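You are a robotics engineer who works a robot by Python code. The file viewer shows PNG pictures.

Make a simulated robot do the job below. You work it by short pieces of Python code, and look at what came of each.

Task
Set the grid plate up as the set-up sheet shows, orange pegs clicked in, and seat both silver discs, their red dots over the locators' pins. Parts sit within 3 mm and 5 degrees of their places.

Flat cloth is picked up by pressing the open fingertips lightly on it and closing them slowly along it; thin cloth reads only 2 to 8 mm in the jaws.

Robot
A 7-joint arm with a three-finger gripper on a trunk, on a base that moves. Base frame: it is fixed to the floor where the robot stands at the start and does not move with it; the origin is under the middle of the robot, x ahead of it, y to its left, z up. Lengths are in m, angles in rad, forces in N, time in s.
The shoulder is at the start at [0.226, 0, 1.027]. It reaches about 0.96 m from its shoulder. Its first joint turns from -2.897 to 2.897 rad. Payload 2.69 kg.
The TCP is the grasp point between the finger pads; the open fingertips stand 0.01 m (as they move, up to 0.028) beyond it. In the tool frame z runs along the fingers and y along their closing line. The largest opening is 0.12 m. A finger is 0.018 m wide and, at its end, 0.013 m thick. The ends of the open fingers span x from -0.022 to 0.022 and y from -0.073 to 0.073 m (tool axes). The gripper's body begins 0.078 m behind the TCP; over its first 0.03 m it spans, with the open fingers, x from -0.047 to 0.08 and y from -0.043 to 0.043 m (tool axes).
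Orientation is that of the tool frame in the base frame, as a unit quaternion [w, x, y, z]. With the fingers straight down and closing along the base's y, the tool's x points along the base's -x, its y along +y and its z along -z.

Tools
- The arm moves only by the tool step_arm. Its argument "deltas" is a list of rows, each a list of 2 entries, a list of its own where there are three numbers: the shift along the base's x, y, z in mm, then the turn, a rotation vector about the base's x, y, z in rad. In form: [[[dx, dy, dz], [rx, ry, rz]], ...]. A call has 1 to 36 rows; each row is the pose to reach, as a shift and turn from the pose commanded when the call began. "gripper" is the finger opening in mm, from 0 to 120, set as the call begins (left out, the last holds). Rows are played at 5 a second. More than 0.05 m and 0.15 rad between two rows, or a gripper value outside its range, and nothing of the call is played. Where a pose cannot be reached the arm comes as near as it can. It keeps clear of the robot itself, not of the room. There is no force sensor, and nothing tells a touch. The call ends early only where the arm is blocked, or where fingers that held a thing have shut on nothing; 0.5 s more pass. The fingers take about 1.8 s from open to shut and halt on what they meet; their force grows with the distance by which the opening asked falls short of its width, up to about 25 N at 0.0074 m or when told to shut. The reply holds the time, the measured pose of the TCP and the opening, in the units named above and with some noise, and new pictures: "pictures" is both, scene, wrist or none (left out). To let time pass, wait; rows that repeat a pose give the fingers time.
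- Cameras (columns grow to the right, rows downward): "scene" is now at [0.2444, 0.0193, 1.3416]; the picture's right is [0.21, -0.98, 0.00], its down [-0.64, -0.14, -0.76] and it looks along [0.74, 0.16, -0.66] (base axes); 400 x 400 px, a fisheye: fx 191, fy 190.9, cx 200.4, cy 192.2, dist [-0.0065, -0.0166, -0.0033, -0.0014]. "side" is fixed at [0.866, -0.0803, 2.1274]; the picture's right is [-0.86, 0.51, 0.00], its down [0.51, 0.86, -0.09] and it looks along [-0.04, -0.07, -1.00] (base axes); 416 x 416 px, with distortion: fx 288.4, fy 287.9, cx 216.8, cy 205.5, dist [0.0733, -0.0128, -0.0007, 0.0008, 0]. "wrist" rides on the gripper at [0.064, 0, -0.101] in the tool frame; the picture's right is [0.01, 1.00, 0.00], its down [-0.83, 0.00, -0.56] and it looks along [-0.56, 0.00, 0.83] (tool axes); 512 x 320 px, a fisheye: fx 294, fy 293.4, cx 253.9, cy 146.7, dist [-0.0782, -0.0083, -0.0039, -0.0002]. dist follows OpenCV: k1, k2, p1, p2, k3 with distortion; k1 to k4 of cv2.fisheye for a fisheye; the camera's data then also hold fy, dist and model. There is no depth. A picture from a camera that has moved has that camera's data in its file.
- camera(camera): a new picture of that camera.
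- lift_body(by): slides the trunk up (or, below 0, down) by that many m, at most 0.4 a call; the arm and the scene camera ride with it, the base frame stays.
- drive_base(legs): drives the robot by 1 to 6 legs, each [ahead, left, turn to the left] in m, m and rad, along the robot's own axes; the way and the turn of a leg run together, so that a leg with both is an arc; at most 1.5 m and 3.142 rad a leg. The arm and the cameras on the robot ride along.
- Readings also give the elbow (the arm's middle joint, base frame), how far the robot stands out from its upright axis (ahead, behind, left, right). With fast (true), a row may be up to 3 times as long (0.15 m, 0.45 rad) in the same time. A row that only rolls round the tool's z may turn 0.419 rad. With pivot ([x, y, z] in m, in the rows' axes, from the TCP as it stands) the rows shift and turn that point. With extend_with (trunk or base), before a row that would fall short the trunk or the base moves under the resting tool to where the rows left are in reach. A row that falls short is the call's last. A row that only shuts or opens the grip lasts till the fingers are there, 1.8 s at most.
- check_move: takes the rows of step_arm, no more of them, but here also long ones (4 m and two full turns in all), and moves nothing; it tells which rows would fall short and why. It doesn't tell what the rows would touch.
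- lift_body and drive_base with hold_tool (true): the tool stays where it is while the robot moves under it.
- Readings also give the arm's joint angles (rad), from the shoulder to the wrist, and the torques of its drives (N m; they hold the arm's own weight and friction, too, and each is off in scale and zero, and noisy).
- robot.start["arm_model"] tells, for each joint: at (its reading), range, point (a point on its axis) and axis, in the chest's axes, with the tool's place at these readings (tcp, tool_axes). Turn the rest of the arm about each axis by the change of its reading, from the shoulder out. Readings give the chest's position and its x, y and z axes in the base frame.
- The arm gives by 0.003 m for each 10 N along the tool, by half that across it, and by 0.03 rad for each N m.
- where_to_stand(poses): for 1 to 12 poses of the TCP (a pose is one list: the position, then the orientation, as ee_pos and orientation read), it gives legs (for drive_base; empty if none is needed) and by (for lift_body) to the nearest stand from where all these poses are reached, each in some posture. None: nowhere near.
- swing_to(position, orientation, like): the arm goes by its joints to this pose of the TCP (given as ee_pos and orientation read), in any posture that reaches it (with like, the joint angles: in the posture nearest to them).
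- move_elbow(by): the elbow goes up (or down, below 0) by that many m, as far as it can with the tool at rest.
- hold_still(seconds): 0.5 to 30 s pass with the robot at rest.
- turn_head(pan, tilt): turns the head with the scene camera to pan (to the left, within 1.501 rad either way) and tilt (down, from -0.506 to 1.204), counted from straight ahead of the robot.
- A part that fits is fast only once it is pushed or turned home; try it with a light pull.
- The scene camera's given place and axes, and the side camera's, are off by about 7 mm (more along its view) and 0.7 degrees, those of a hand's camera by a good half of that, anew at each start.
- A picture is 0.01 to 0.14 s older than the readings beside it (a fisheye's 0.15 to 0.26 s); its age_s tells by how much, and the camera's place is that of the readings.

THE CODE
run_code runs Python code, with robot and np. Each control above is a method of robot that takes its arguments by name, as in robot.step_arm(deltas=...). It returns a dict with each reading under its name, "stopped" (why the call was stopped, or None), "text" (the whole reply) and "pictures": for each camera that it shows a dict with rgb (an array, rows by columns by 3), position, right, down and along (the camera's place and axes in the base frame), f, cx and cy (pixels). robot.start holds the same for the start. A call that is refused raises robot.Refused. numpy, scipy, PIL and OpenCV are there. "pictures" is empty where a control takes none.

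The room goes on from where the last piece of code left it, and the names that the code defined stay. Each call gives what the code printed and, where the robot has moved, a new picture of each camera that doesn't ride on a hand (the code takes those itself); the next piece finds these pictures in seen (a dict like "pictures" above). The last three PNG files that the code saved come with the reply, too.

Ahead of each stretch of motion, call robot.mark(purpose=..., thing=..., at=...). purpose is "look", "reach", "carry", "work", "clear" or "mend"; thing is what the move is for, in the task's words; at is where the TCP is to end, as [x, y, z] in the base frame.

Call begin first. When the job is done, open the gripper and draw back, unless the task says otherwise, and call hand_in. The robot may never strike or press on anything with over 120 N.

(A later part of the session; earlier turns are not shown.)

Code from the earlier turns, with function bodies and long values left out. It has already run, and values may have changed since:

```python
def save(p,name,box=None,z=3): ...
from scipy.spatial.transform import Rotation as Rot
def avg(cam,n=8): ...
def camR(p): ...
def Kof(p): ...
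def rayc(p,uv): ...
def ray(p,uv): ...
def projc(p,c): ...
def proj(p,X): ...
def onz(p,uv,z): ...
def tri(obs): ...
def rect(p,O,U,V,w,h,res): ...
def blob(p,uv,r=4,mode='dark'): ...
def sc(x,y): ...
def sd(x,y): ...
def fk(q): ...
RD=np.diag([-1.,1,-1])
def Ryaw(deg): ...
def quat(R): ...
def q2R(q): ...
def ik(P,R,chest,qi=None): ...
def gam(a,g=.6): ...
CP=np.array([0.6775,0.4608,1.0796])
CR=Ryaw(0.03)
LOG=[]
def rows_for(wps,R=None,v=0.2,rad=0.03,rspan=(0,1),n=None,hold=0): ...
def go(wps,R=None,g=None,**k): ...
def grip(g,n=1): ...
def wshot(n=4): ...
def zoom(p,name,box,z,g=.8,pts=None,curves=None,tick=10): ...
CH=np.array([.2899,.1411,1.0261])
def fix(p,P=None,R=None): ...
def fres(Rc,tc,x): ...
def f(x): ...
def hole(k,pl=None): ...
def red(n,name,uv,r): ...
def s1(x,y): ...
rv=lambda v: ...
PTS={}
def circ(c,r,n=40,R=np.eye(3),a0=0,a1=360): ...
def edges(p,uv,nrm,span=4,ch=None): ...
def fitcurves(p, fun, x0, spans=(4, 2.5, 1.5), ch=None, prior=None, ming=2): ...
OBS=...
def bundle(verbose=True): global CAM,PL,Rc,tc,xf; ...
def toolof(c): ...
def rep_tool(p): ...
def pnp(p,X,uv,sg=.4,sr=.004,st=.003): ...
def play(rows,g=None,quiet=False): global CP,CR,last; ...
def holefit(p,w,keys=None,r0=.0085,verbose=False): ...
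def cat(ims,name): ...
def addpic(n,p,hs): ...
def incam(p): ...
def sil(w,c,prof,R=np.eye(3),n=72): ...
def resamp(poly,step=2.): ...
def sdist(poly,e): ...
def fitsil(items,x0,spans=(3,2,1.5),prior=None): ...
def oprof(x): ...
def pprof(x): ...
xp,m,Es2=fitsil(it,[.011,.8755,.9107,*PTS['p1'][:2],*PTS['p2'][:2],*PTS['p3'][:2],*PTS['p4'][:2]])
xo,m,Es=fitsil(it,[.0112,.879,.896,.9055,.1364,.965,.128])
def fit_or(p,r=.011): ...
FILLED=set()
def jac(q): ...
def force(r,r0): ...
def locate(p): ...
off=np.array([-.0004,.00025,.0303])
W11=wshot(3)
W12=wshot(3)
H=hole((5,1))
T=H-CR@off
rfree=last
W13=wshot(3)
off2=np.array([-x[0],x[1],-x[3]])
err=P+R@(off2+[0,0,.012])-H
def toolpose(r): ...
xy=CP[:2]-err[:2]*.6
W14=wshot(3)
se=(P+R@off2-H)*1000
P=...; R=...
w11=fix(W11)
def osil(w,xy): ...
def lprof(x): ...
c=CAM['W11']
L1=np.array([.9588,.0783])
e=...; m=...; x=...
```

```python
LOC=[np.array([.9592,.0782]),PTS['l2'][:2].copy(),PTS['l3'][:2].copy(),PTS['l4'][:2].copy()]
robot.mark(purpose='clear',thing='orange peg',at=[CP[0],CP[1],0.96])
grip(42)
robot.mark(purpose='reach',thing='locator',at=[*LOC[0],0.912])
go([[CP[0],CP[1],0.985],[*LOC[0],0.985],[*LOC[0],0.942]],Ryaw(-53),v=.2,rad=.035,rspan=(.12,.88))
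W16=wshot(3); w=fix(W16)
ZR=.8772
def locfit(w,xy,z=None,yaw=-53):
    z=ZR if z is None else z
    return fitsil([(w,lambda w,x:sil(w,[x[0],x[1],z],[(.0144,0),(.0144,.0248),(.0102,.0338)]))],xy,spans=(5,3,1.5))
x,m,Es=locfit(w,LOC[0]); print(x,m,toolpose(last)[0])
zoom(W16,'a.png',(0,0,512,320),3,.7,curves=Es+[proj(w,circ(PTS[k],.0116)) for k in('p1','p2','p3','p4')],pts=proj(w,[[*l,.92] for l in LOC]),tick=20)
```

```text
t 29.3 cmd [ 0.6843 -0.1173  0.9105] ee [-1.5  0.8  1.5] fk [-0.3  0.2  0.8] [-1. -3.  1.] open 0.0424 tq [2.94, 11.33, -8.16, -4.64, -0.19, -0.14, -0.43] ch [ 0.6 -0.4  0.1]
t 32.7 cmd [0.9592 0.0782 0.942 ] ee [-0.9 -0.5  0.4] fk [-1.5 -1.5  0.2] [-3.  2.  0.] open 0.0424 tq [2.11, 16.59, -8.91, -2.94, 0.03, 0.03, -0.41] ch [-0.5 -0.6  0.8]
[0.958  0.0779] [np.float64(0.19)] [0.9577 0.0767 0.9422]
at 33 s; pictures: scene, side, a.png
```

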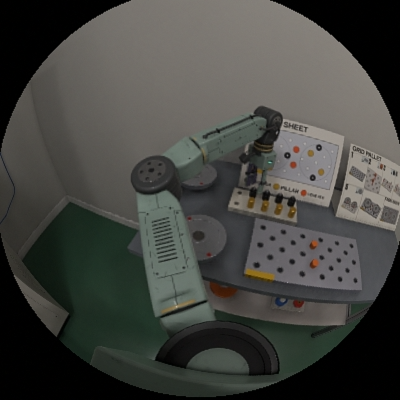

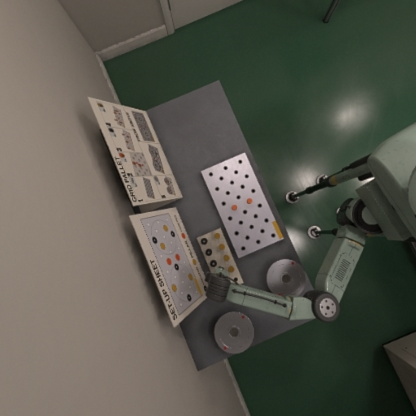

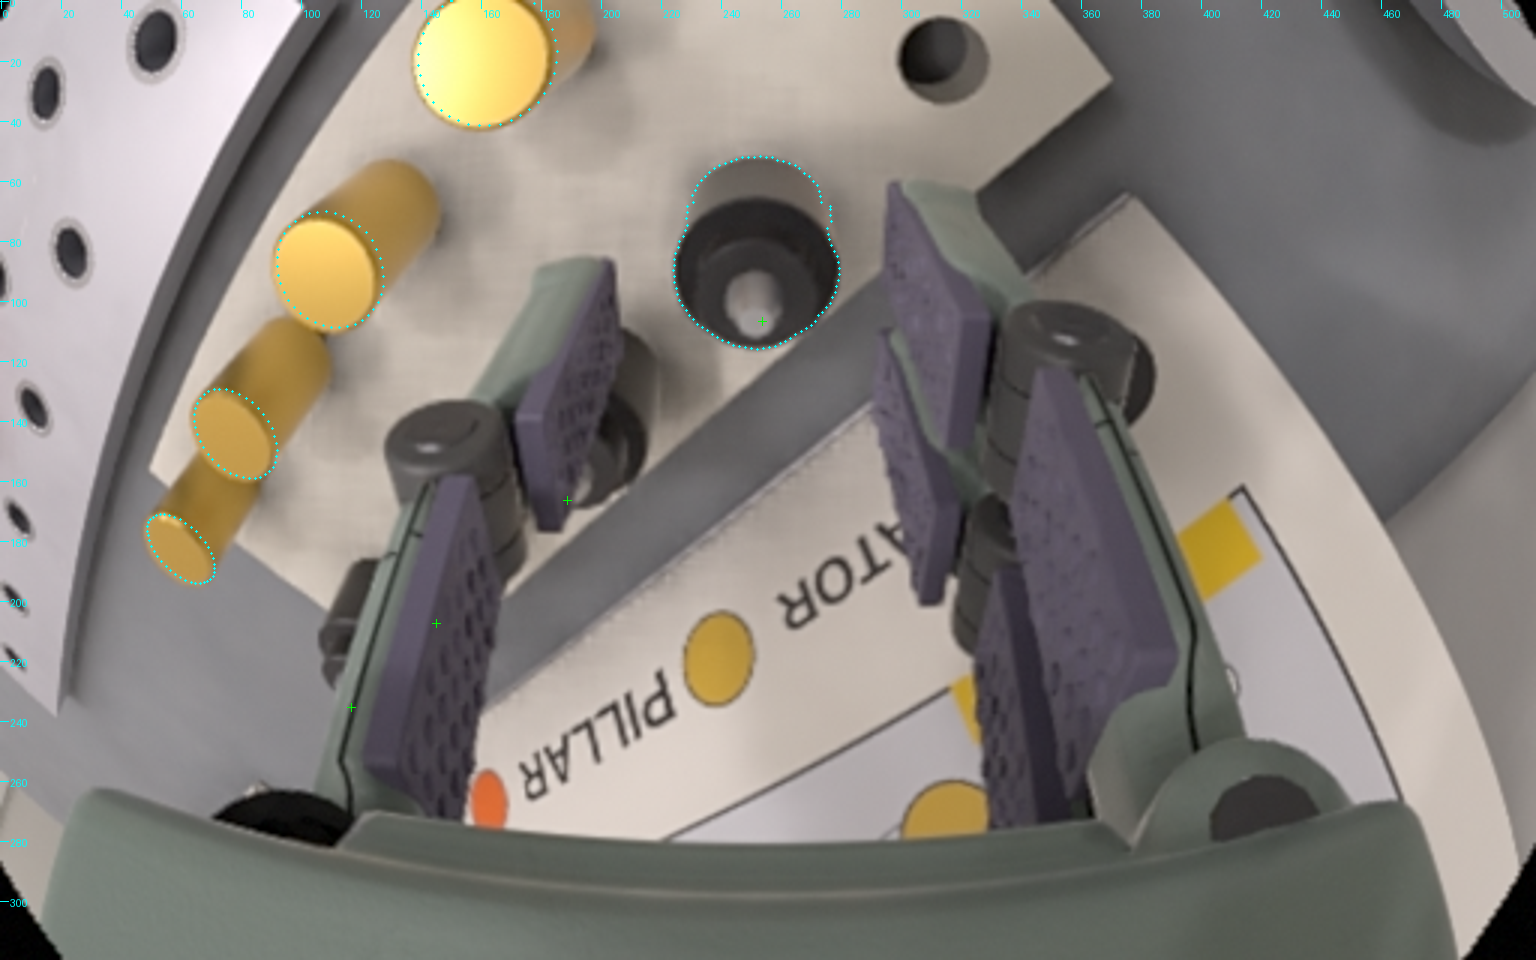

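```python
def inhand_loc(p,zb):
    wt=incam(p)
    return fitcurves(wt,lambda x:[circ([x[0],x[1],zb],.0144,30,a0=112,a1=248),circ([x[2],x[3],zb+.0248],.0144,30,a0=115,a1=245),circ([x[2],x[3],zb+.0248],.0144,10,a0=40,a1=75),circ([x[2],x[3],zb+.0248],.0144,10,a0=-75,a1=-40)],[0,0,0,0],spans=(4,2,1.5))
def pick(xy,z,wmin,wmax):
    go([[*xy,z]],v=.07); grip(0); assert wmin<last['opening']<wmax
def carry(k,thing,zg,zt=.995,R=None,**kw):
    global H,rfree
    H=hole(k); robot.mark(purpose='carry',thing=thing,at=[H[0],H[1],zg])
    go([[CP[0],CP[1],zt],[H[0],H[1],zt],[H[0],H[1],zg+.025]],R,v=.2,rad=.035,**kw); rfree=last
def check(fn,zb):
    global Wc,off2,err
    Wc=wshot(3); P,R=locate(Wc); x,m,e=fn(Wc,zb); print('in hand',x*1000,m)
    off2=np.array([-x[0],x[1],-zb]); err=P+R@(off2+[0,0,.012])-H; print('err',err*1000)
    zoom(Wc,'a.png',(0,0,512,280),2,.7,curves=[e],pts=list(Wc['hs'].values()),tick=0)
pick(LOC[0]+[0,.0005],.913,.025,.030)
carry((8,4),'locator',.913)
check(inhand_loc,-.035)
zoom(Wc,'b.png',(200,50,300,170),8,.55)
```

```text
t 33.7 cmd [0.9592 0.0787 0.913 ] ee [-0.3  0.7  1.4] fk [-1.7 -0.8  0.8] [-4.  2.  1.] open 0.0424 tq [1.84, 16.23, -8.95, -2.32, 0.04, 0.0, -0.44] ch [-0.7 -0.5  0. ]
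t 34.7 cmd [0.9592 0.0787 0.913 ] ee [-0.2  1.1  1.5] fk [-1.2  1.2  1.3] [-3.  2.  4.] open 0.028 tq [2.39, 16.26, -8.85, -1.98, -0.21, -0.17, -0.51] ch [-0.7 -0.4  0. ]
t 38.5 cmd [ 0.7751 -0.2354  0.938 ] ee [ 0.3 -0.4 -0.7] fk [-1.7 -0.6 -1. ] [-1.  0.  1.] open 0.028 tq [2.1, 15.8, -9.97, -3.74, -0.05, -0.02, -0.46] ch [-0.6 -0.5  0.3]
  located by 4 holes: P [ 0.7748 -0.2356  0.9369] P-cmd [-0.3 -0.2 -1.1] vs fk [ 0.2  0.2  0.5  1.4  0.4 -0.2] rms 0.05
in hand [-1.3585  1.1411  0.5646  0.7112] 0.5502481444815892
err [-0.2192  1.5241 12.2736]
at 39 s; pictures: scene, side, a.png, b.png
```

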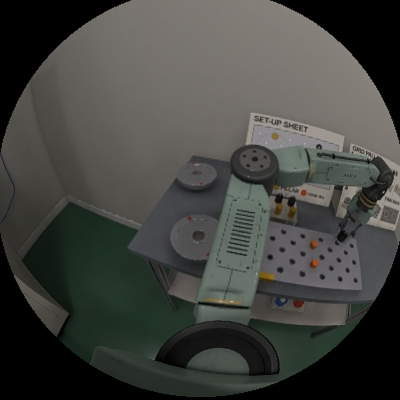

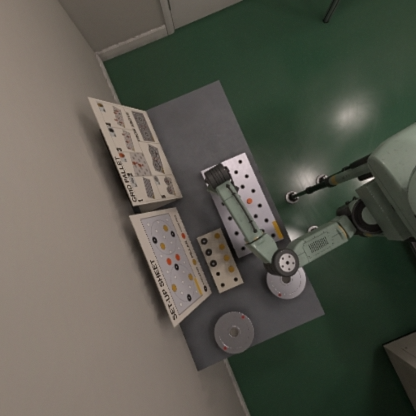

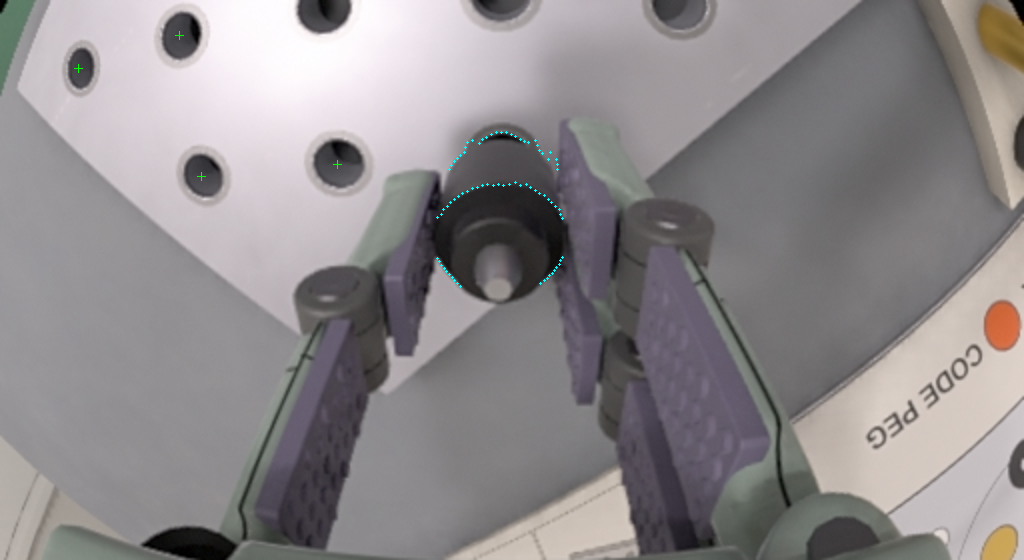

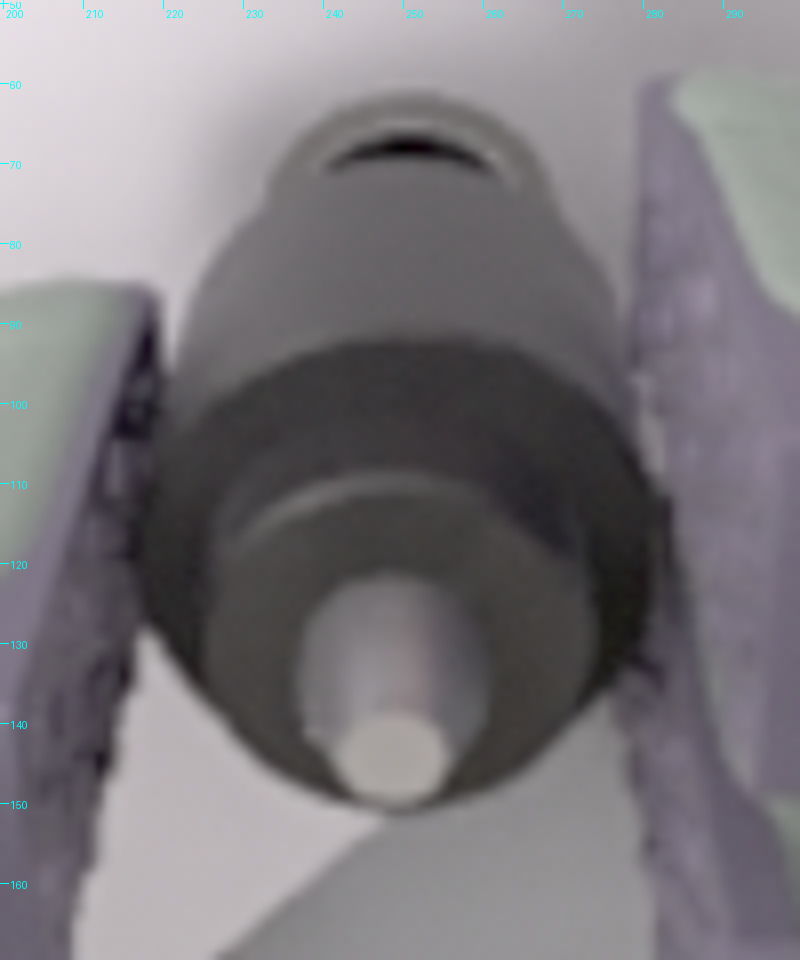

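```python
def inhand_loc(p,zb):
    wt=incam(p)
    def fn(x):
        c=lambda h:[x[0],x[1],x[2]+h]
        return [circ(c(0),.0144,10,a0=105,a1=135),circ(c(0),.0144,10,a0=225,a1=255),circ(c(.0248),.0144,30,a0=115,a1=245),circ(c(.0248),.0144,10,a0=45,a1=75),circ(c(.0248),.0144,10,a0=-75,a1=-45),circ(c(.0338),.0102,12,a0=-35,a1=35),circ(c(.0428),.0027,16)]
    return fitcurves(wt,fn,[0.0003,0.0004,zb],spans=(3,2,1.5),prior=lambda x:[(x[2]-zb)/.002])
x,m,e=inhand_loc(Wc,-.036); print(x*1000,m, 'lower edge',(onz(incam(Wc),(250.5,69.5),x[2])[0]+[.0144,0,0])*1000)
P,R=Wc['T']; off2=np.array([-x[0],x[1],-x[2]]); err=P+R@(off2+[0,0,.012])-H; print('err',err*1000)
zoom(Wc,'b.png',(200,50,300,170),6,.55,curves=[e])
```

```text
[  0.4838   0.2292 -35.9398] 0.2829365121370869 lower edge [  0.1522   0.5808 -35.9398]
err [ 0.1637 -0.4959 11.3345]
at 39 s; pictures: b.png
```

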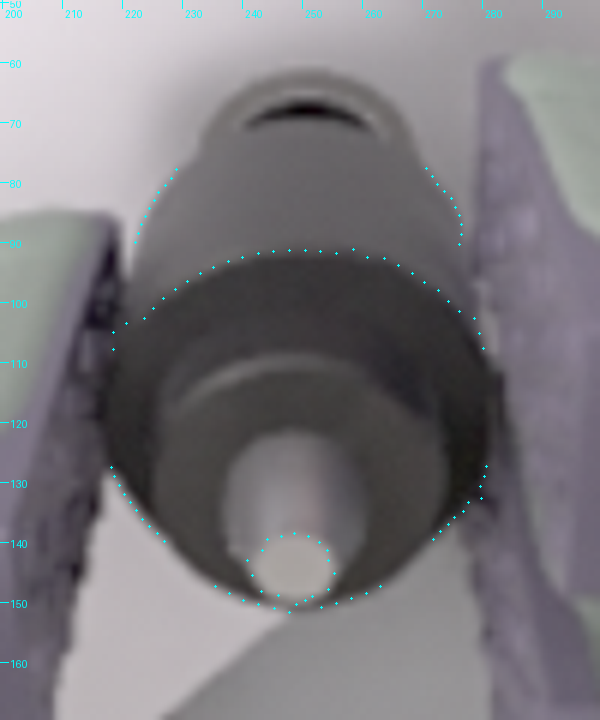

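```python
def insert(fn,over=.0012):
    global Wi,se
    xy=CP[:2]-err[:2]*.6; z=ZR+off2[2]-over
    go([[*xy,CP[2]-.005],[*xy,z]],v=.035,rad=.002); F=force(last,rfree); print('F',F)
    Wi=wshot(3); P,R=locate(Wi); x,m,e=fn(Wi,-off2[2]); se=(P+R@off2-[H[0],H[1],ZR])*1000; print('seat err',se,'in hand',x*1000,m)
    zoom(Wi,'b.png',(0,0,512,280),2,.7,tick=0)
    return abs(se[2])<1.6 and np.hypot(*se[:2])<1.5
print(insert(inhand_loc))
```

```text
t 39.9 cmd [ 0.775  -0.2351  0.9119] ee [-0.  -0.1  2.4] fk [-0.6  0.1  2. ] [-2.  1.  0.] open 0.028 tq [2.42, 14.28, -8.51, -3.18, -0.21, -0.01, -0.44] ch [0.3 0.1 1.1]
F [0.7 0.1 4. ]
  located by 4 holes: P [ 0.7747 -0.2352  0.9141] P-cmd [-0.4 -0.1  2.2] vs fk [ 0.1 -0.2  0.1  0.2 -0.2  0.2] rms 0.06
seat err [-0.0172 -0.0942  0.9691] in hand [  0.6433   0.2978 -36.0652] 0.3753118234108665
True
at 40 s; pictures: scene, side, b.png
```

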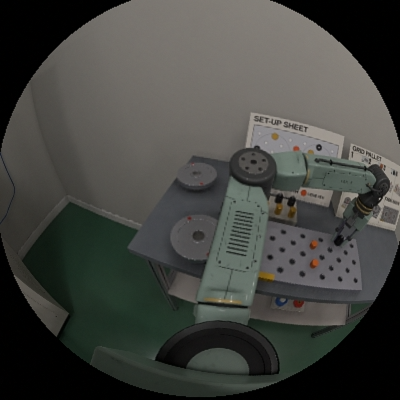

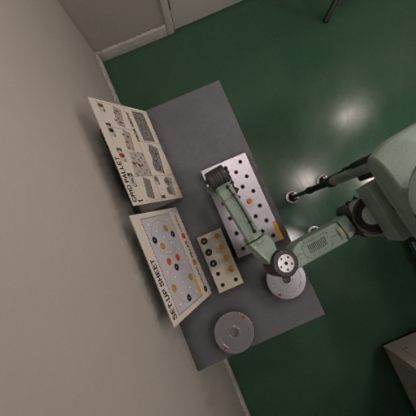

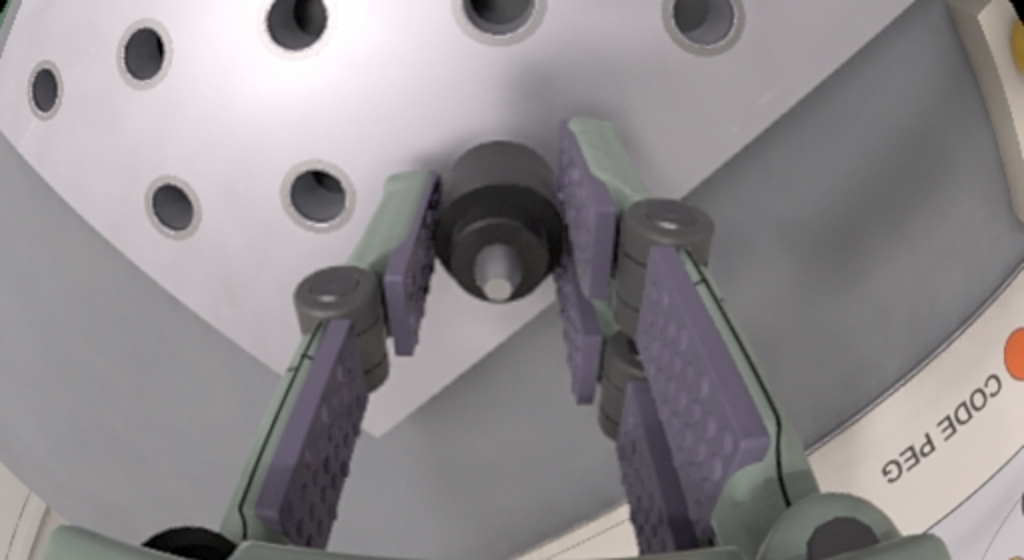

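```python
robot.mark(purpose='work',thing='locator',at=[CP[0],CP[1],.913])
go([[CP[0],CP[1],.9085]],n=2); print('F',force(last,rfree))
Wi=wshot(3); P,R=locate(Wi); print((P+R@off2-[H[0],H[1],ZR])*1000, inhand_loc(Wi,-.036)[0]*1000)
```

```text
t 40.5 cmd [ 0.775  -0.2351  0.9085] ee [-0.  -0.1  5.8] fk [ 0.  -0.2  6.5] [-5. -0.  2.] open 0.028 tq [2.92, 11.86, -5.71, -2.14, -0.18, 0.14, -0.51] ch [0.  0.3 1.2]
F [ 0.8  0.8 11.6]
  located by 4 holes: P [ 0.7746 -0.2348  0.913 ] P-cmd [-0.4  0.3  4.5] vs fk [ 0.3 -0.1 -0.  -0.4  0.5 -2. ] rms 0.04
[-0.0186  0.156  -0.1559] [  0.5155   0.2739 -35.9142]
at 41 s; pictures: scene, side
```

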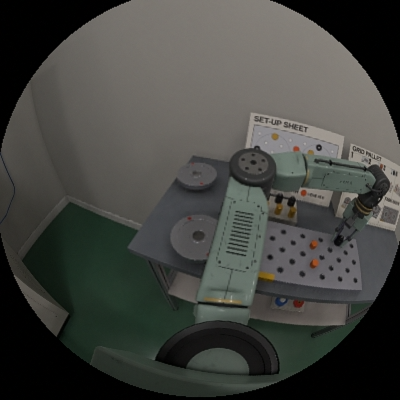

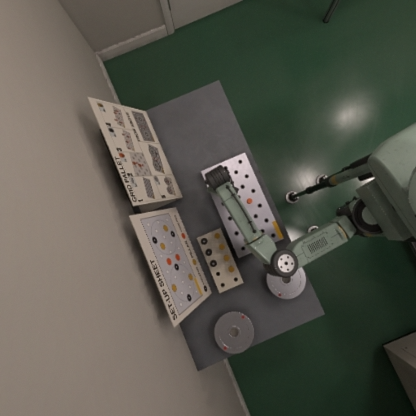

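```python
def release(k,thing,g):
    FILLED.add(k); robot.mark(purpose='clear',thing=thing,at=[CP[0],CP[1],0.97]); grip(g)
def fetch(xy,z,thing,fitfn,wmin,wmax,zt=.982,R=None,**kw):
    global Wg
    robot.mark(purpose='reach',thing=thing,at=[*xy,z])
    go([[CP[0],CP[1],zt],[*xy,zt],[*xy,z]],R,v=.16,rad=.028,**kw)
    Wg=wshot(2); w=fix(Wg); x,m,Es=fitfn(w,xy); d=(x[:2]-toolpose(last)[0][:2])*1000; print('part - tcp',d,m)
    zoom(Wg,'c.png',(0,0,512,280),2,.7,curves=Es,tick=0)
    assert np.hypot(*d)<2.5
    grip(0); assert wmin<last['opening']<wmax
release((8,4),'locator',42)
fetch(LOC[1]+[0,.0003],.9125,'locator',locfit,.025,.030)
carry((8,0),'locator',.913)
check(inhand_loc,-.0355)
```

```text
t 41.3 cmd [ 0.775  -0.2351  0.9085] ee [-0.   0.2 -1.6] fk [ 0.2  0.1 -0.1] [-3.  0.  3.] open 0.0425 tq [2.07, 15.22, -9.03, -3.5, 0.03, -0.18, -0.52] ch [ 0.4 -0.1  0.9]
t 45.6 cmd [0.9526 0.0287 0.9125] ee [-0.3  0.6  1. ] fk [ 0.5 -0.1 -0.1] [-3.  0.  1.] open 0.0425 tq [2.12, 16.48, -9.22, -2.72, 0.03, 0.03, -0.53] ch [0.5 0.  1.2]
part - tcp [-0.8963  0.9566] [np.float64(0.25)]
t 46.3 cmd [0.9526 0.0287 0.9125] ee [-0.4  0.5  1. ] fk [ 0.5 -0.6  0.6] [-4. -1.  1.] open 0.029 tq [2.21, 16.4, -9.01, -2.7, 0.0, -0.07, -0.49] ch [ 0.4 -0.1  1.2]
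t 50.4 cmd [ 0.6363 -0.2172  0.938 ] ee [ 0.8  0.1 -0.2] fk [ 0.8 -0.5  0. ] [-5. -0.  3.] open 0.0283 tq [2.16, 12.17, -9.05, -4.35, 0.06, 0.01, -0.43] ch [ 0.5 -0.1  1.1]
  located by 7 holes: P [ 0.6368 -0.2175  0.9364] P-cmd [ 0.5 -0.3 -1.6] vs fk [ 0.6 -0.5 -0.4 -0.3  0.1 -1.6] rms 0.07
in hand [ -1.0716   0.0484 -34.479 ] 0.48547303028850186
err [-0.0483  0.3328 11.3002]
at 50 s; pictures: scene, side, c.png, a.png
```

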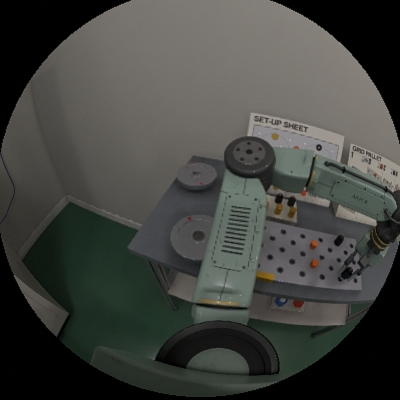

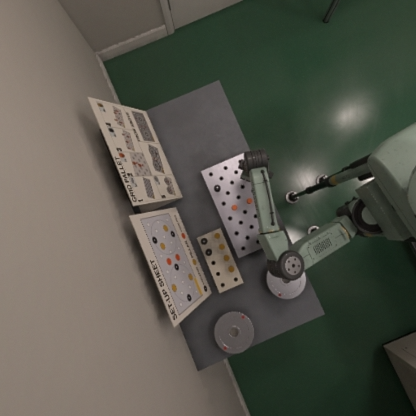

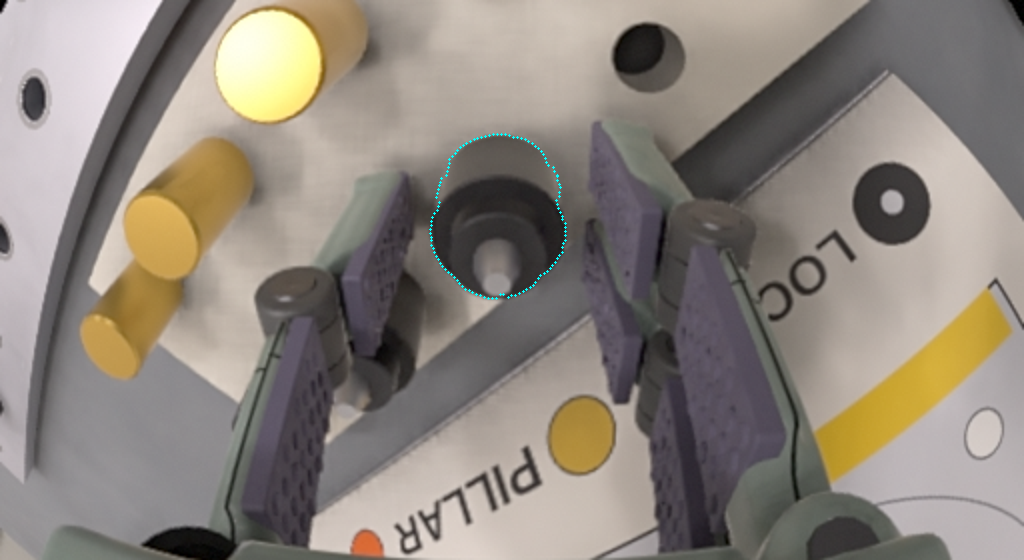

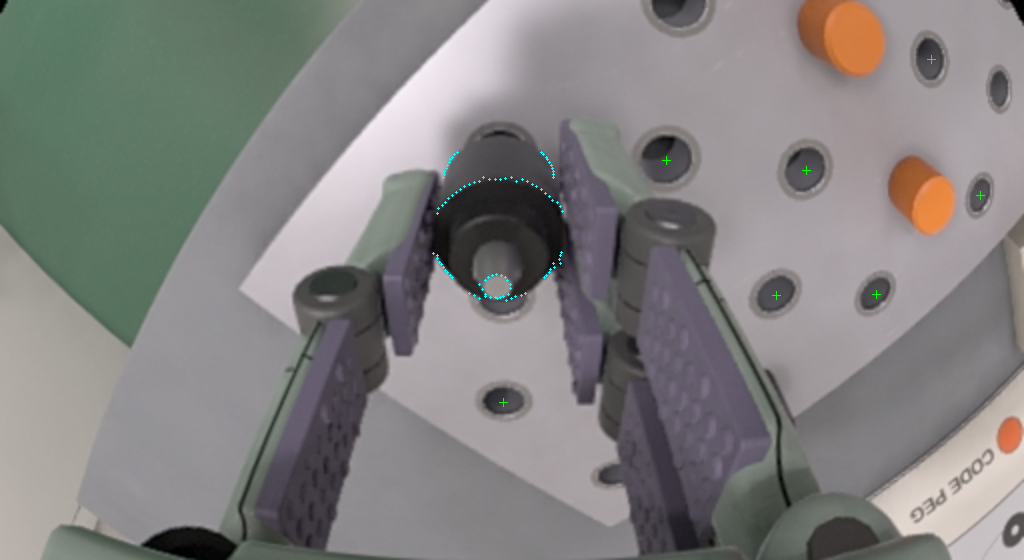

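```python
def inhand_loc(p,zb):
    wt=incam(p)
    def fn(x):
        R=rv([x[3],x[4],0]); c=lambda h:x[:3]+R@[0,0,h]
        return [circ(c(0),.0144,14,R,105,140),circ(c(0),.0144,14,R,220,255),circ(c(.0248),.0144,30,R,115,245),circ(c(.0248),.0144,10,R,45,75),circ(c(.0248),.0144,10,R,-75,-45),circ(c(.0338),.0102,12,R,-35,35),circ(c(.0428),.0027,16,R)]
    return fitcurves(wt,fn,[0.,0.0004,zb,0,0],spans=(3,2,1.5),prior=lambda x:[(x[2]-zb)/.0003,x[3]/.05,x[4]/.05])
def check(fn,zb):
    global Wc,off2,err,tilt
    Wc=wshot(3); P,R=locate(Wc); x,m,e=fn(Wc,zb); print('in hand',x*1000,m)
    tilt=np.hypot(x[3],x[4]); off2=RD@x[:3]; err=P+R@RD@(x[:3]+rv([x[3],x[4],0])@[0,0,-.012])-H; print('err',err*1000)
    zoom(Wc,'a.png',(0,0,512,280),2,.7,curves=[e],pts=list(Wc['hs'].values()),tick=0)
    return tilt<.04 and np.hypot(*err[:2])<.002 and m<.6
ok=check(inhand_loc,-.0355)
zoom(Wc,'c.png',(200,50,300,170),6,.55)
if ok: print(insert(inhand_loc,.002))
```

```text
located by 7 holes: P [ 0.6368 -0.2175  0.9364] P-cmd [ 0.5 -0.3 -1.6] vs fk [ 0.6 -0.5 -0.4 -0.3  0.1 -1.6] rms 0.07
in hand [ -1.1792   0.0099 -35.4775  -0.3727  33.4966] 0.2553423262158273
err [-0.3864  0.7149 11.322 ]
t 51.8 cmd [ 0.6365 -0.2176  0.9107] ee [ 0.3 -1.3  2.1] fk [ 1.3 -0.4  2.3] [-4. -0.  4.] open 0.0283 tq [3.2, 11.48, -7.63, -4.19, -0.12, -0.04, -0.5] ch [0.4 0.  1.2]
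F [ 0.8 -0.2  3.5]
  located by 6 holes: P [ 0.6373 -0.2181  0.9134] P-cmd [ 0.8 -0.5  2.8] vs fk [ 0.3 -0.1 -0.7 -0.5 -0.2  0.4] rms 0.03
seat err [ 0.3096 -0.1752  0.7477] in hand [ -1.092    0.1153 -35.4632   2.451   30.6053] 0.2790160336434999
True
at 52 s; pictures: scene, side, a.png, c.png, b.png
```

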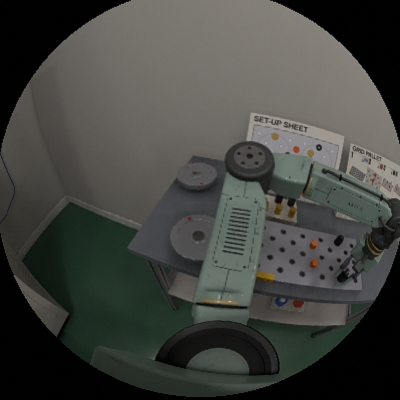

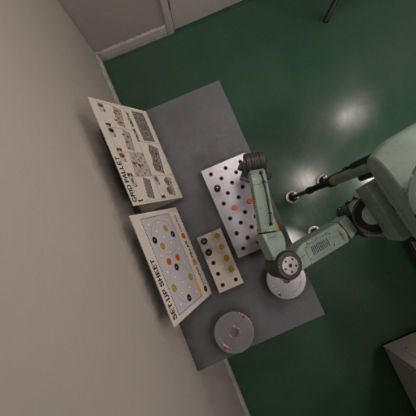

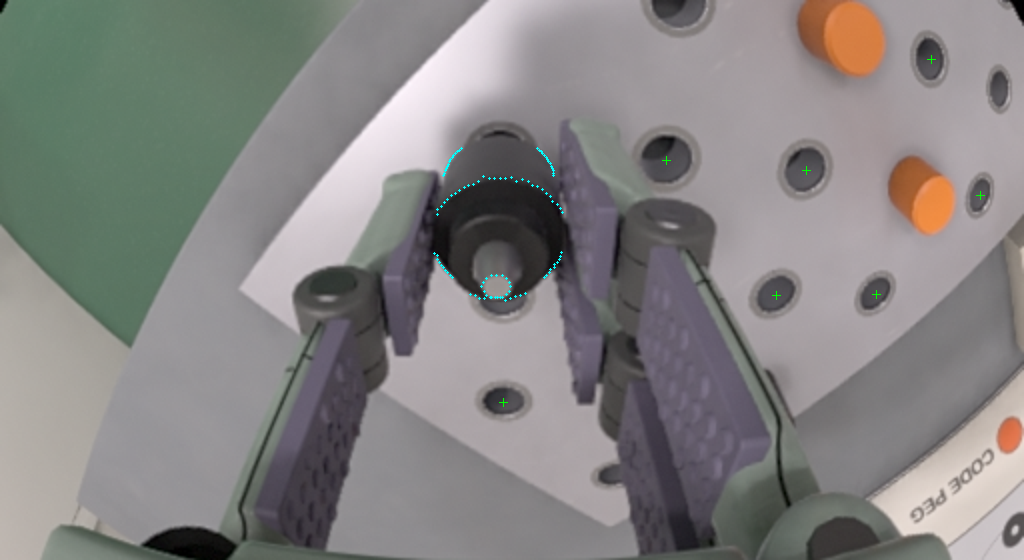

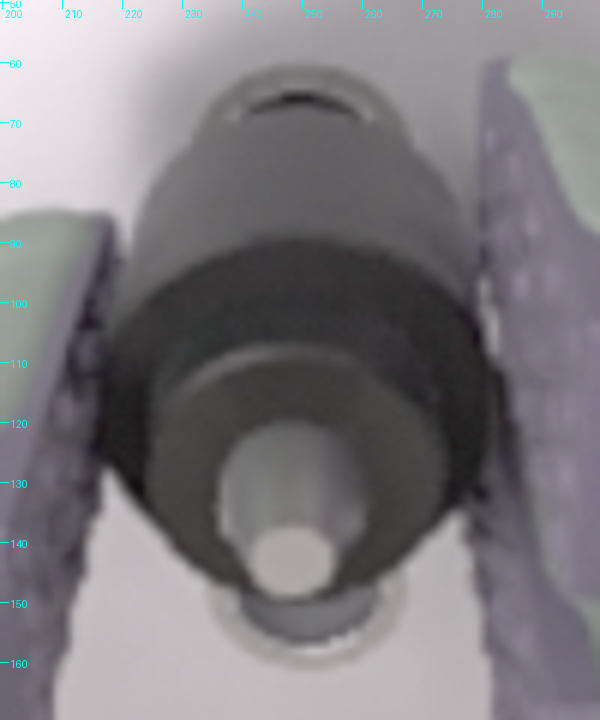

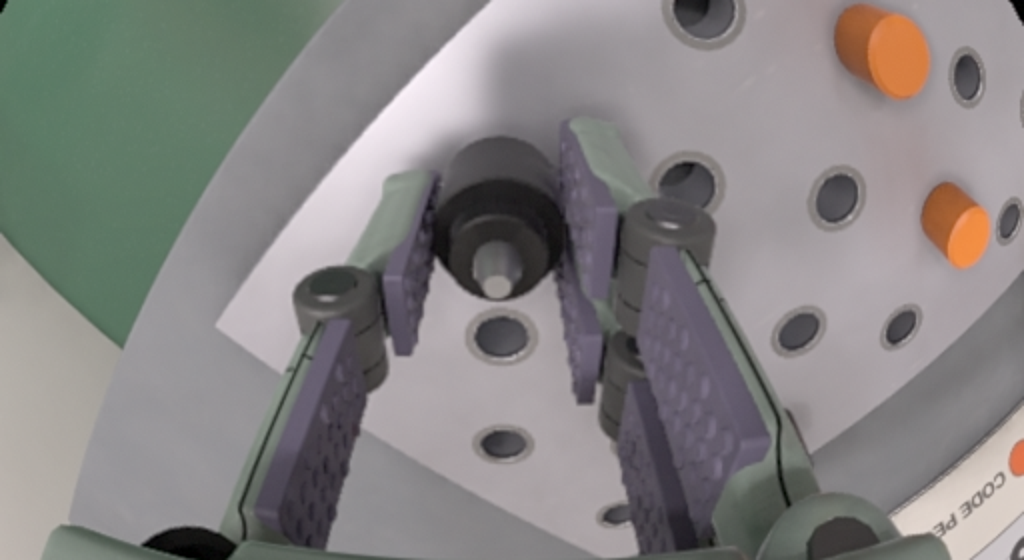

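```python
addpic('W20',Wc,Wc['hs'])
def check(fn,zb):
    global Wc,off2,err,tilt
    Wc=wshot(3); P,R=locate(Wc); x,m,e=fn(Wc,zb); print('in hand',x*1000,m)
    tilt=np.hypot(x[3],x[4]); off2=RD@x[:3]; err=P+R@RD@(x[:3]+[0,0,-.012])-H; print('err',err*1000)
    zoom(Wc,'a.png',(0,0,512,280),2,.7,curves=[e],pts=list(Wc['hs'].values()),tick=0)
    return tilt<.055 and np.hypot(*err[:2])<.0025 and m<.6
release((8,0),'locator',42)
fetch(LOC[2]+[-.0003,.0003],.9125,'locator',locfit,.025,.030)
carry((4,2),'locator',.913)
if check(inhand_loc,-.0355): print(insert(inhand_loc,.002))
```

```text
t 52.6 cmd [ 0.6365 -0.2176  0.9107] ee [ 1.2 -0.4  0.7] fk [ 1.1 -0.1  0.3] [-3.  1.  2.] open 0.0416 tq [2.43, 12.94, -8.78, -4.22, -0.04, -0.09, -0.47] ch [ 0.5 -0.1  1.1]
t 57.2 cmd [ 0.9453 -0.0202  0.9125] ee [ 0.   0.5 -0.6] fk [ 0.3  0.2 -0.3] [-4.  0.  3.] open 0.0416 tq [2.19, 17.16, -9.35, -2.26, -0.03, -0.05, -0.57] ch [0.5 0.  0.8]
part - tcp [-0.5031  0.5058] [np.float64(0.29)]
t 57.9 cmd [ 0.9453 -0.0202  0.9125] ee [-0.1  0.4 -0.5] fk [ 0.2  0.1 -0.3] [-4.  0.  3.] open 0.0278 tq [2.31, 17.16, -9.16, -2.41, 0.0, -0.11, -0.5] ch [ 0.4 -0.1  0.8]
t 60.6 cmd [ 0.7239 -0.0874  0.938 ] ee [0.6 0.9 1.2] fk [-0.  -0.1  1.6] [-3.  2.  1.] open 0.0278 tq [2.2, 11.84, -9.05, -4.63, 0.03, 0.02, -0.45] ch [ 1.3 -0.5  1. ]
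  located by 9 holes: P [ 0.723  -0.088   0.9419] P-cmd [-0.9 -0.5  3.9] vs fk [ 0.5 -0.7  0.4 -0.9 -0.4  2.3] rms 0.11
in hand [ -0.2016   0.271  -34.0398   1.7056  18.4882] 0.23029201659934323
err [-0.8492 -0.3162 18.2401]
t 62.1 cmd [ 0.7244 -0.0873  0.9092] ee [-1.1 -0.2  2.6] fk [ 1.  -0.7  3.6] [-5. -1.  4.] open 0.0278 tq [3.04, 11.08, -6.64, -3.57, 0.03, 0.13, -0.57] ch [ 1.1 -0.5  1.2]
F [0.3 0.7 7.1]
  located by 8 holes: P [ 0.7242 -0.0879  0.9105] P-cmd [-0.2 -0.7  1.3] vs fk [ 0.1 -0.2 -1.9 -1.2  0.  -2.3] rms 0.07
seat err [ 0.4285 -0.3316 -0.6942] in hand [ -0.168    0.2961 -34.0299   1.906   17.0212] 0.2612768395663694
True
at 62 s; pictures: scene, side, c.png, a.png, b.png
```

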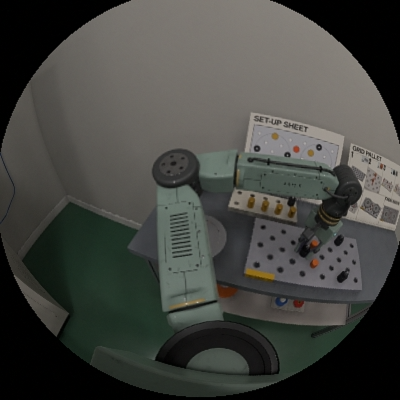

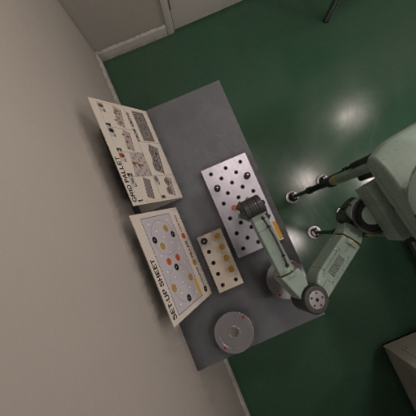

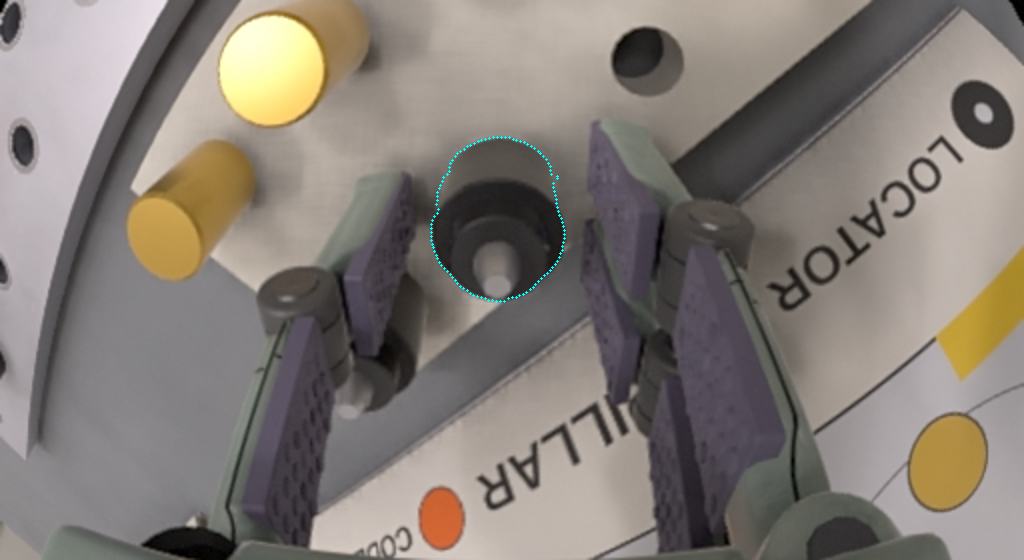

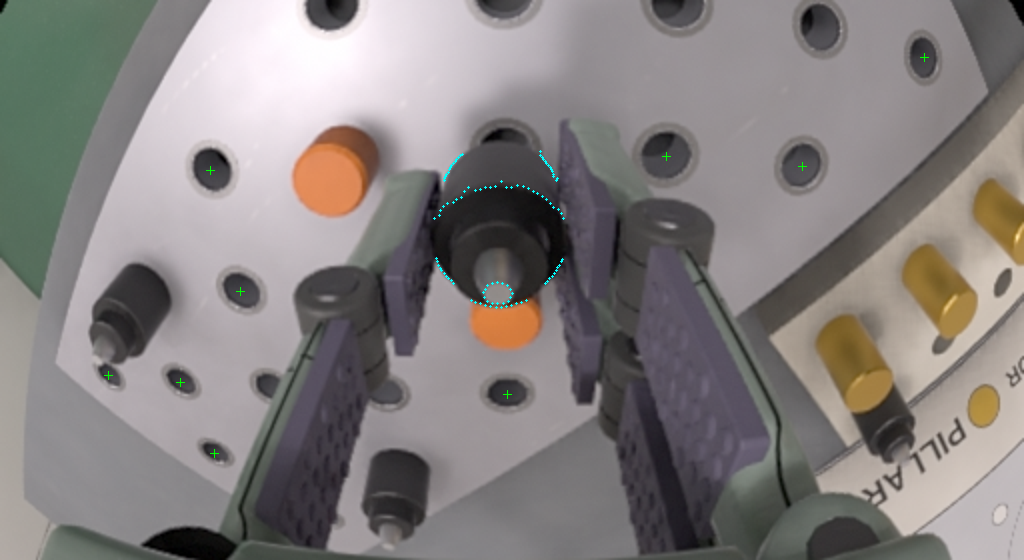

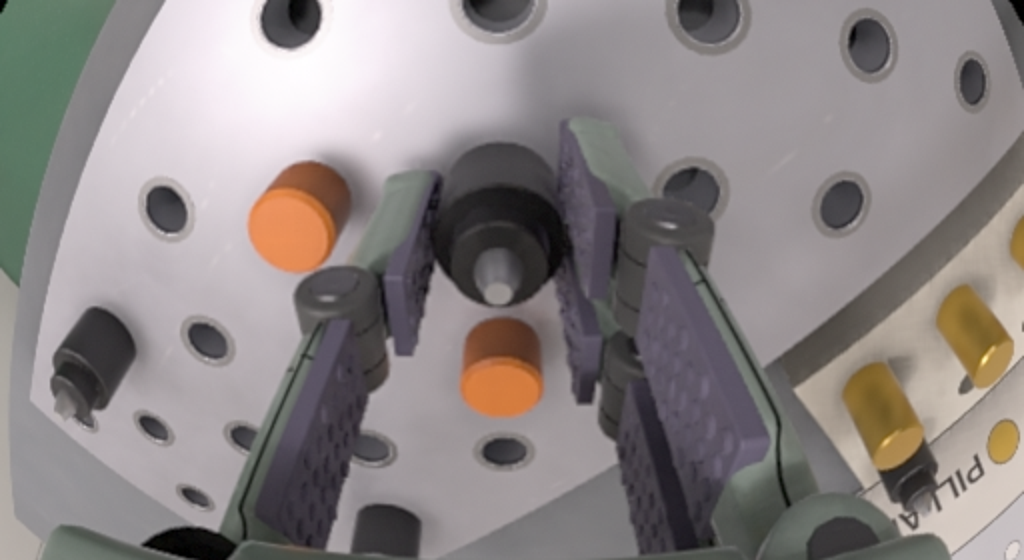

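```python
release((4,2),'locator',39)
fetch(LOC[3]+[-.0003,.0003],.9128,'locator',locfit,.025,.030)
carry((0,2),'locator',.913)
if check(inhand_loc,-.0355): print(insert(inhand_loc,.002))
```

```text
t 62.9 cmd [ 0.7244 -0.0873  0.9092] ee [-1.3 -0.1  1.7] fk [ 1.  -0.4  1.3] [-3.  0.  3.] open 0.0383 tq [2.31, 12.19, -8.75, -3.64, -0.07, -0.08, -0.46] ch [ 1.3 -0.6  1. ]
t 66.3 cmd [ 0.9384 -0.07    0.9128] ee [-1.8 -0.9 -0.1] fk [ 0.4 -1.5  0.3] [-3.  1.  2.] open 0.0383 tq [2.25, 17.28, -9.27, -2.28, -0.03, -0.07, -0.49] ch [ 0.5 -0.7  1.7]
part - tcp [0.191  2.0168] [np.float64(0.36)]
t 67.0 cmd [ 0.9384 -0.07    0.9128] ee [-1.8 -0.9  0. ] fk [ 0.1 -1.5  0.3] [-3.  0.  1.] open 0.0284 tq [2.31, 17.28, -8.93, -2.61, -0.19, -0.12, -0.51] ch [ 0.5 -0.6  1.7]
t 69.8 cmd [0.7421 0.0514 0.938 ] ee [ 0.2  0.3 -1.2] fk [-0.5 -0.1 -0.2] [-4.  2.  3.] open 0.0284 tq [2.21, 11.07, -8.68, -4.67, -0.05, -0.04, -0.52] ch [ 0.5 -0.7  1.5]
  located by 11 holes: P [0.7416 0.0518 0.9379] P-cmd [-0.5  0.4 -0.1] vs fk [-0.3 -0.4 -0.7 -0.1  0.4  0.1] rms 0.07
in hand [ -0.9318   0.1158 -35.5236  -1.1814  26.731 ] 0.21975536093569797
err [-1.0588  1.01   12.8129]
t 71.2 cmd [0.7428 0.0508 0.9107] ee [-0.3 -0.6  2.2] fk [-0.1 -0.5  2.4] [-3.  0.  2.] open 0.0284 tq [2.42, 10.61, -6.97, -3.74, -0.02, 0.01, -0.58] ch [ 0.6 -0.8  0.4]
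F [-0.1  0.3  5.5]
  located by 8 holes: P [0.7425 0.0507 0.9132] P-cmd [-0.2 -0.1  2.4] vs fk [ 0.1 -1.5 -0.5 -0.1  0.3  0. ] rms 0.07
seat err [-0.0397 -0.0008  0.4342] in hand [ -0.7208   0.2363 -35.9636   2.9953  30.3562] 0.32757625049614936
True
at 71 s; pictures: scene, side, c.png, a.png, b.png
```

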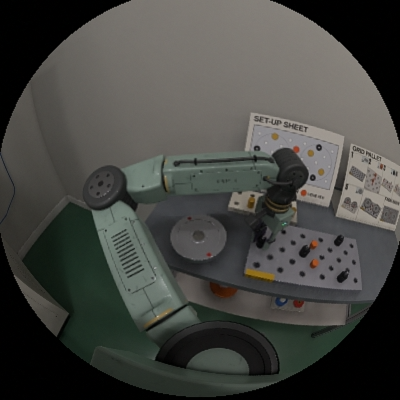

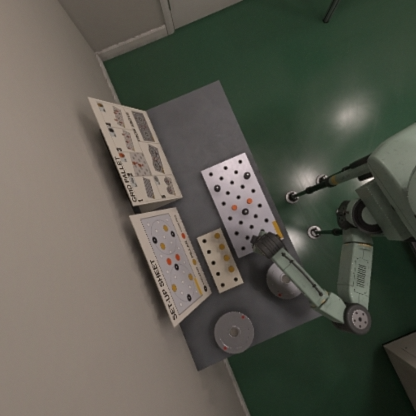

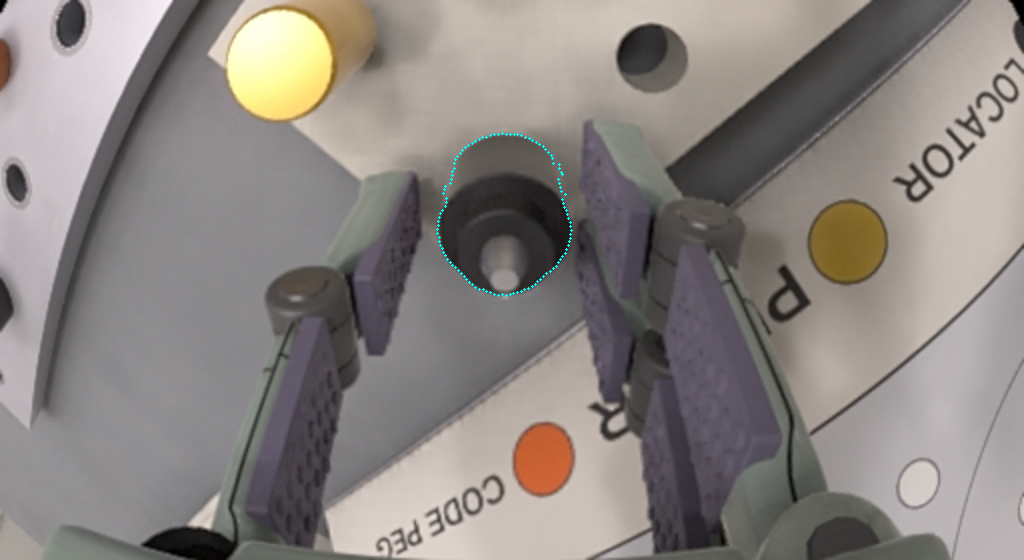

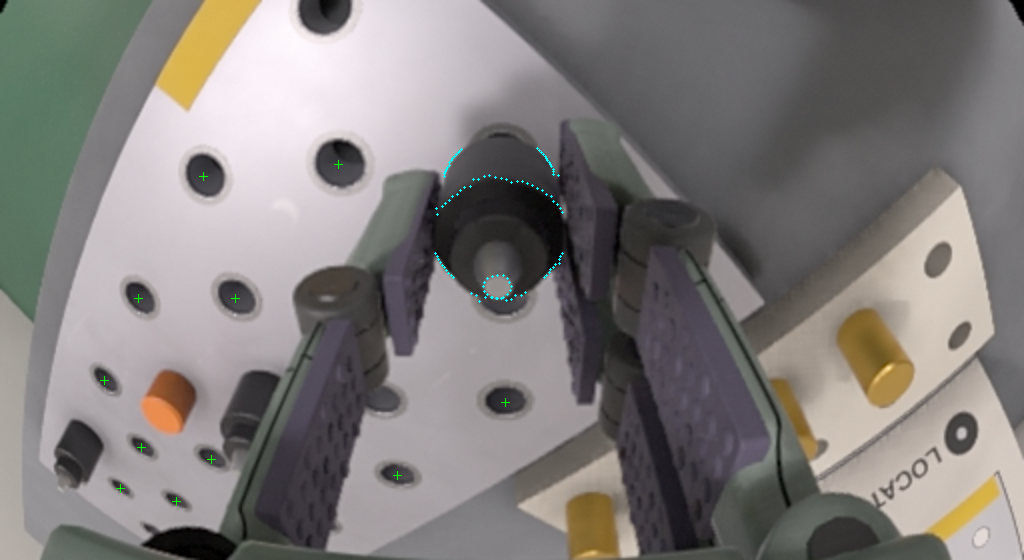

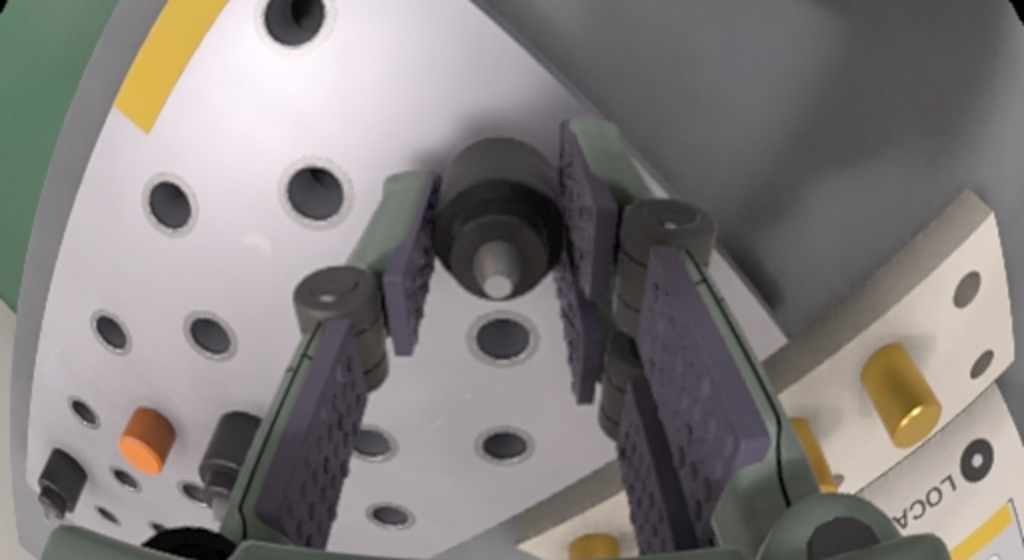

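```python
addpic('W21',Wc,Wc['hs'])
PIL=[xp[3+2*i:5+2*i].copy() for i in range(4)]; PIL[2]+=[0,.0004]; PIL[3]+=[0,.0006]
def pilfit(w,xy): return fitsil([(w,lambda w,x:sil(w,[x[0],x[1],ZR],[(.0115,0),(.0115,.0333),(.0108,.034)]))],xy,spans=(5,3,1.5))
def inhand_pil(p,zb):
    wt=incam(p)
    def fn(x):
        R=rv([x[3],x[4],0]); c=lambda h:x[:3]+R@[0,0,h]
        return [circ(c(0),.0115,36,R,110,250),circ(c(.0335),.0115,30,R,115,245),circ(c(.0335),.0115,36,R,-75,75)]
    return fitcurves(wt,fn,[0.,0.0003,zb,0,0],spans=(4,2.5,1.5),prior=lambda x:[(x[2]-zb)/.0003,x[3]/.02,x[4]/.02])
release((0,2),'locator',40)
fetch(PIL[0]+[-.0003,.0005],.917,'pillar',pilfit,.019,.0245)
carry((7,3),'pillar',.917,zt=1.0)
print(check(inhand_pil,-.0398))
```

```text
t 72.2 cmd [0.7428 0.0508 0.9107] ee [-0.8 -0.4 -0.6] fk [-0.9 -0.6  0.8] [-1. -0.  1.] open 0.0395 tq [2.42, 10.98, -8.02, -4.3, -0.07, -0.11, -0.51] ch [ 0.6 -0.8  0.4]
t 75.0 cmd [0.8991 0.0875 0.917 ] ee [-1.  -0.2  1.1] fk [-1.  -0.2  0.5] [-2. -0.  3.] open 0.0395 tq [2.26, 14.71, -9.24, -2.64, 0.07, 0.04, -0.57] ch [ 0.  -0.5  2.1]
part - tcp [ 0.6896 -0.2675] [np.float64(0.44)]
t 76.0 cmd [0.8991 0.0875 0.917 ] ee [-1.4  0.5  1.9] fk [-0.8 -0.1  1.7] [-3.  0.  2.] open 0.0233 tq [2.48, 14.87, -9.37, -3.21, -0.01, -0.07, -0.46] ch [ 0.  -0.4  2. ]
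t 79.4 cmd [ 0.7449 -0.1961  0.942 ] ee [ 0.5 -0.4  0.1] fk [ 1.   0.7 -0.7] [-2. -1.  2.] open 0.0233 tq [2.8, 13.82, -9.42, -4.92, -0.04, -0.08, -0.47] ch [ 1.3  0.4 -0.2]
  located by 5 holes: P [ 0.744  -0.1973  0.9425] P-cmd [-1.  -1.2  0.5] vs fk [-0.3  0.4  0.4 -2.  -1.9  1.2] rms 0.06
in hand [ -0.6557   0.4036 -38.979    4.4355  52.3839] 0.33926733581801477
err [-1.0364 -0.5168 13.9004]
True
at 79 s; pictures: scene, side, c.png, a.png
```

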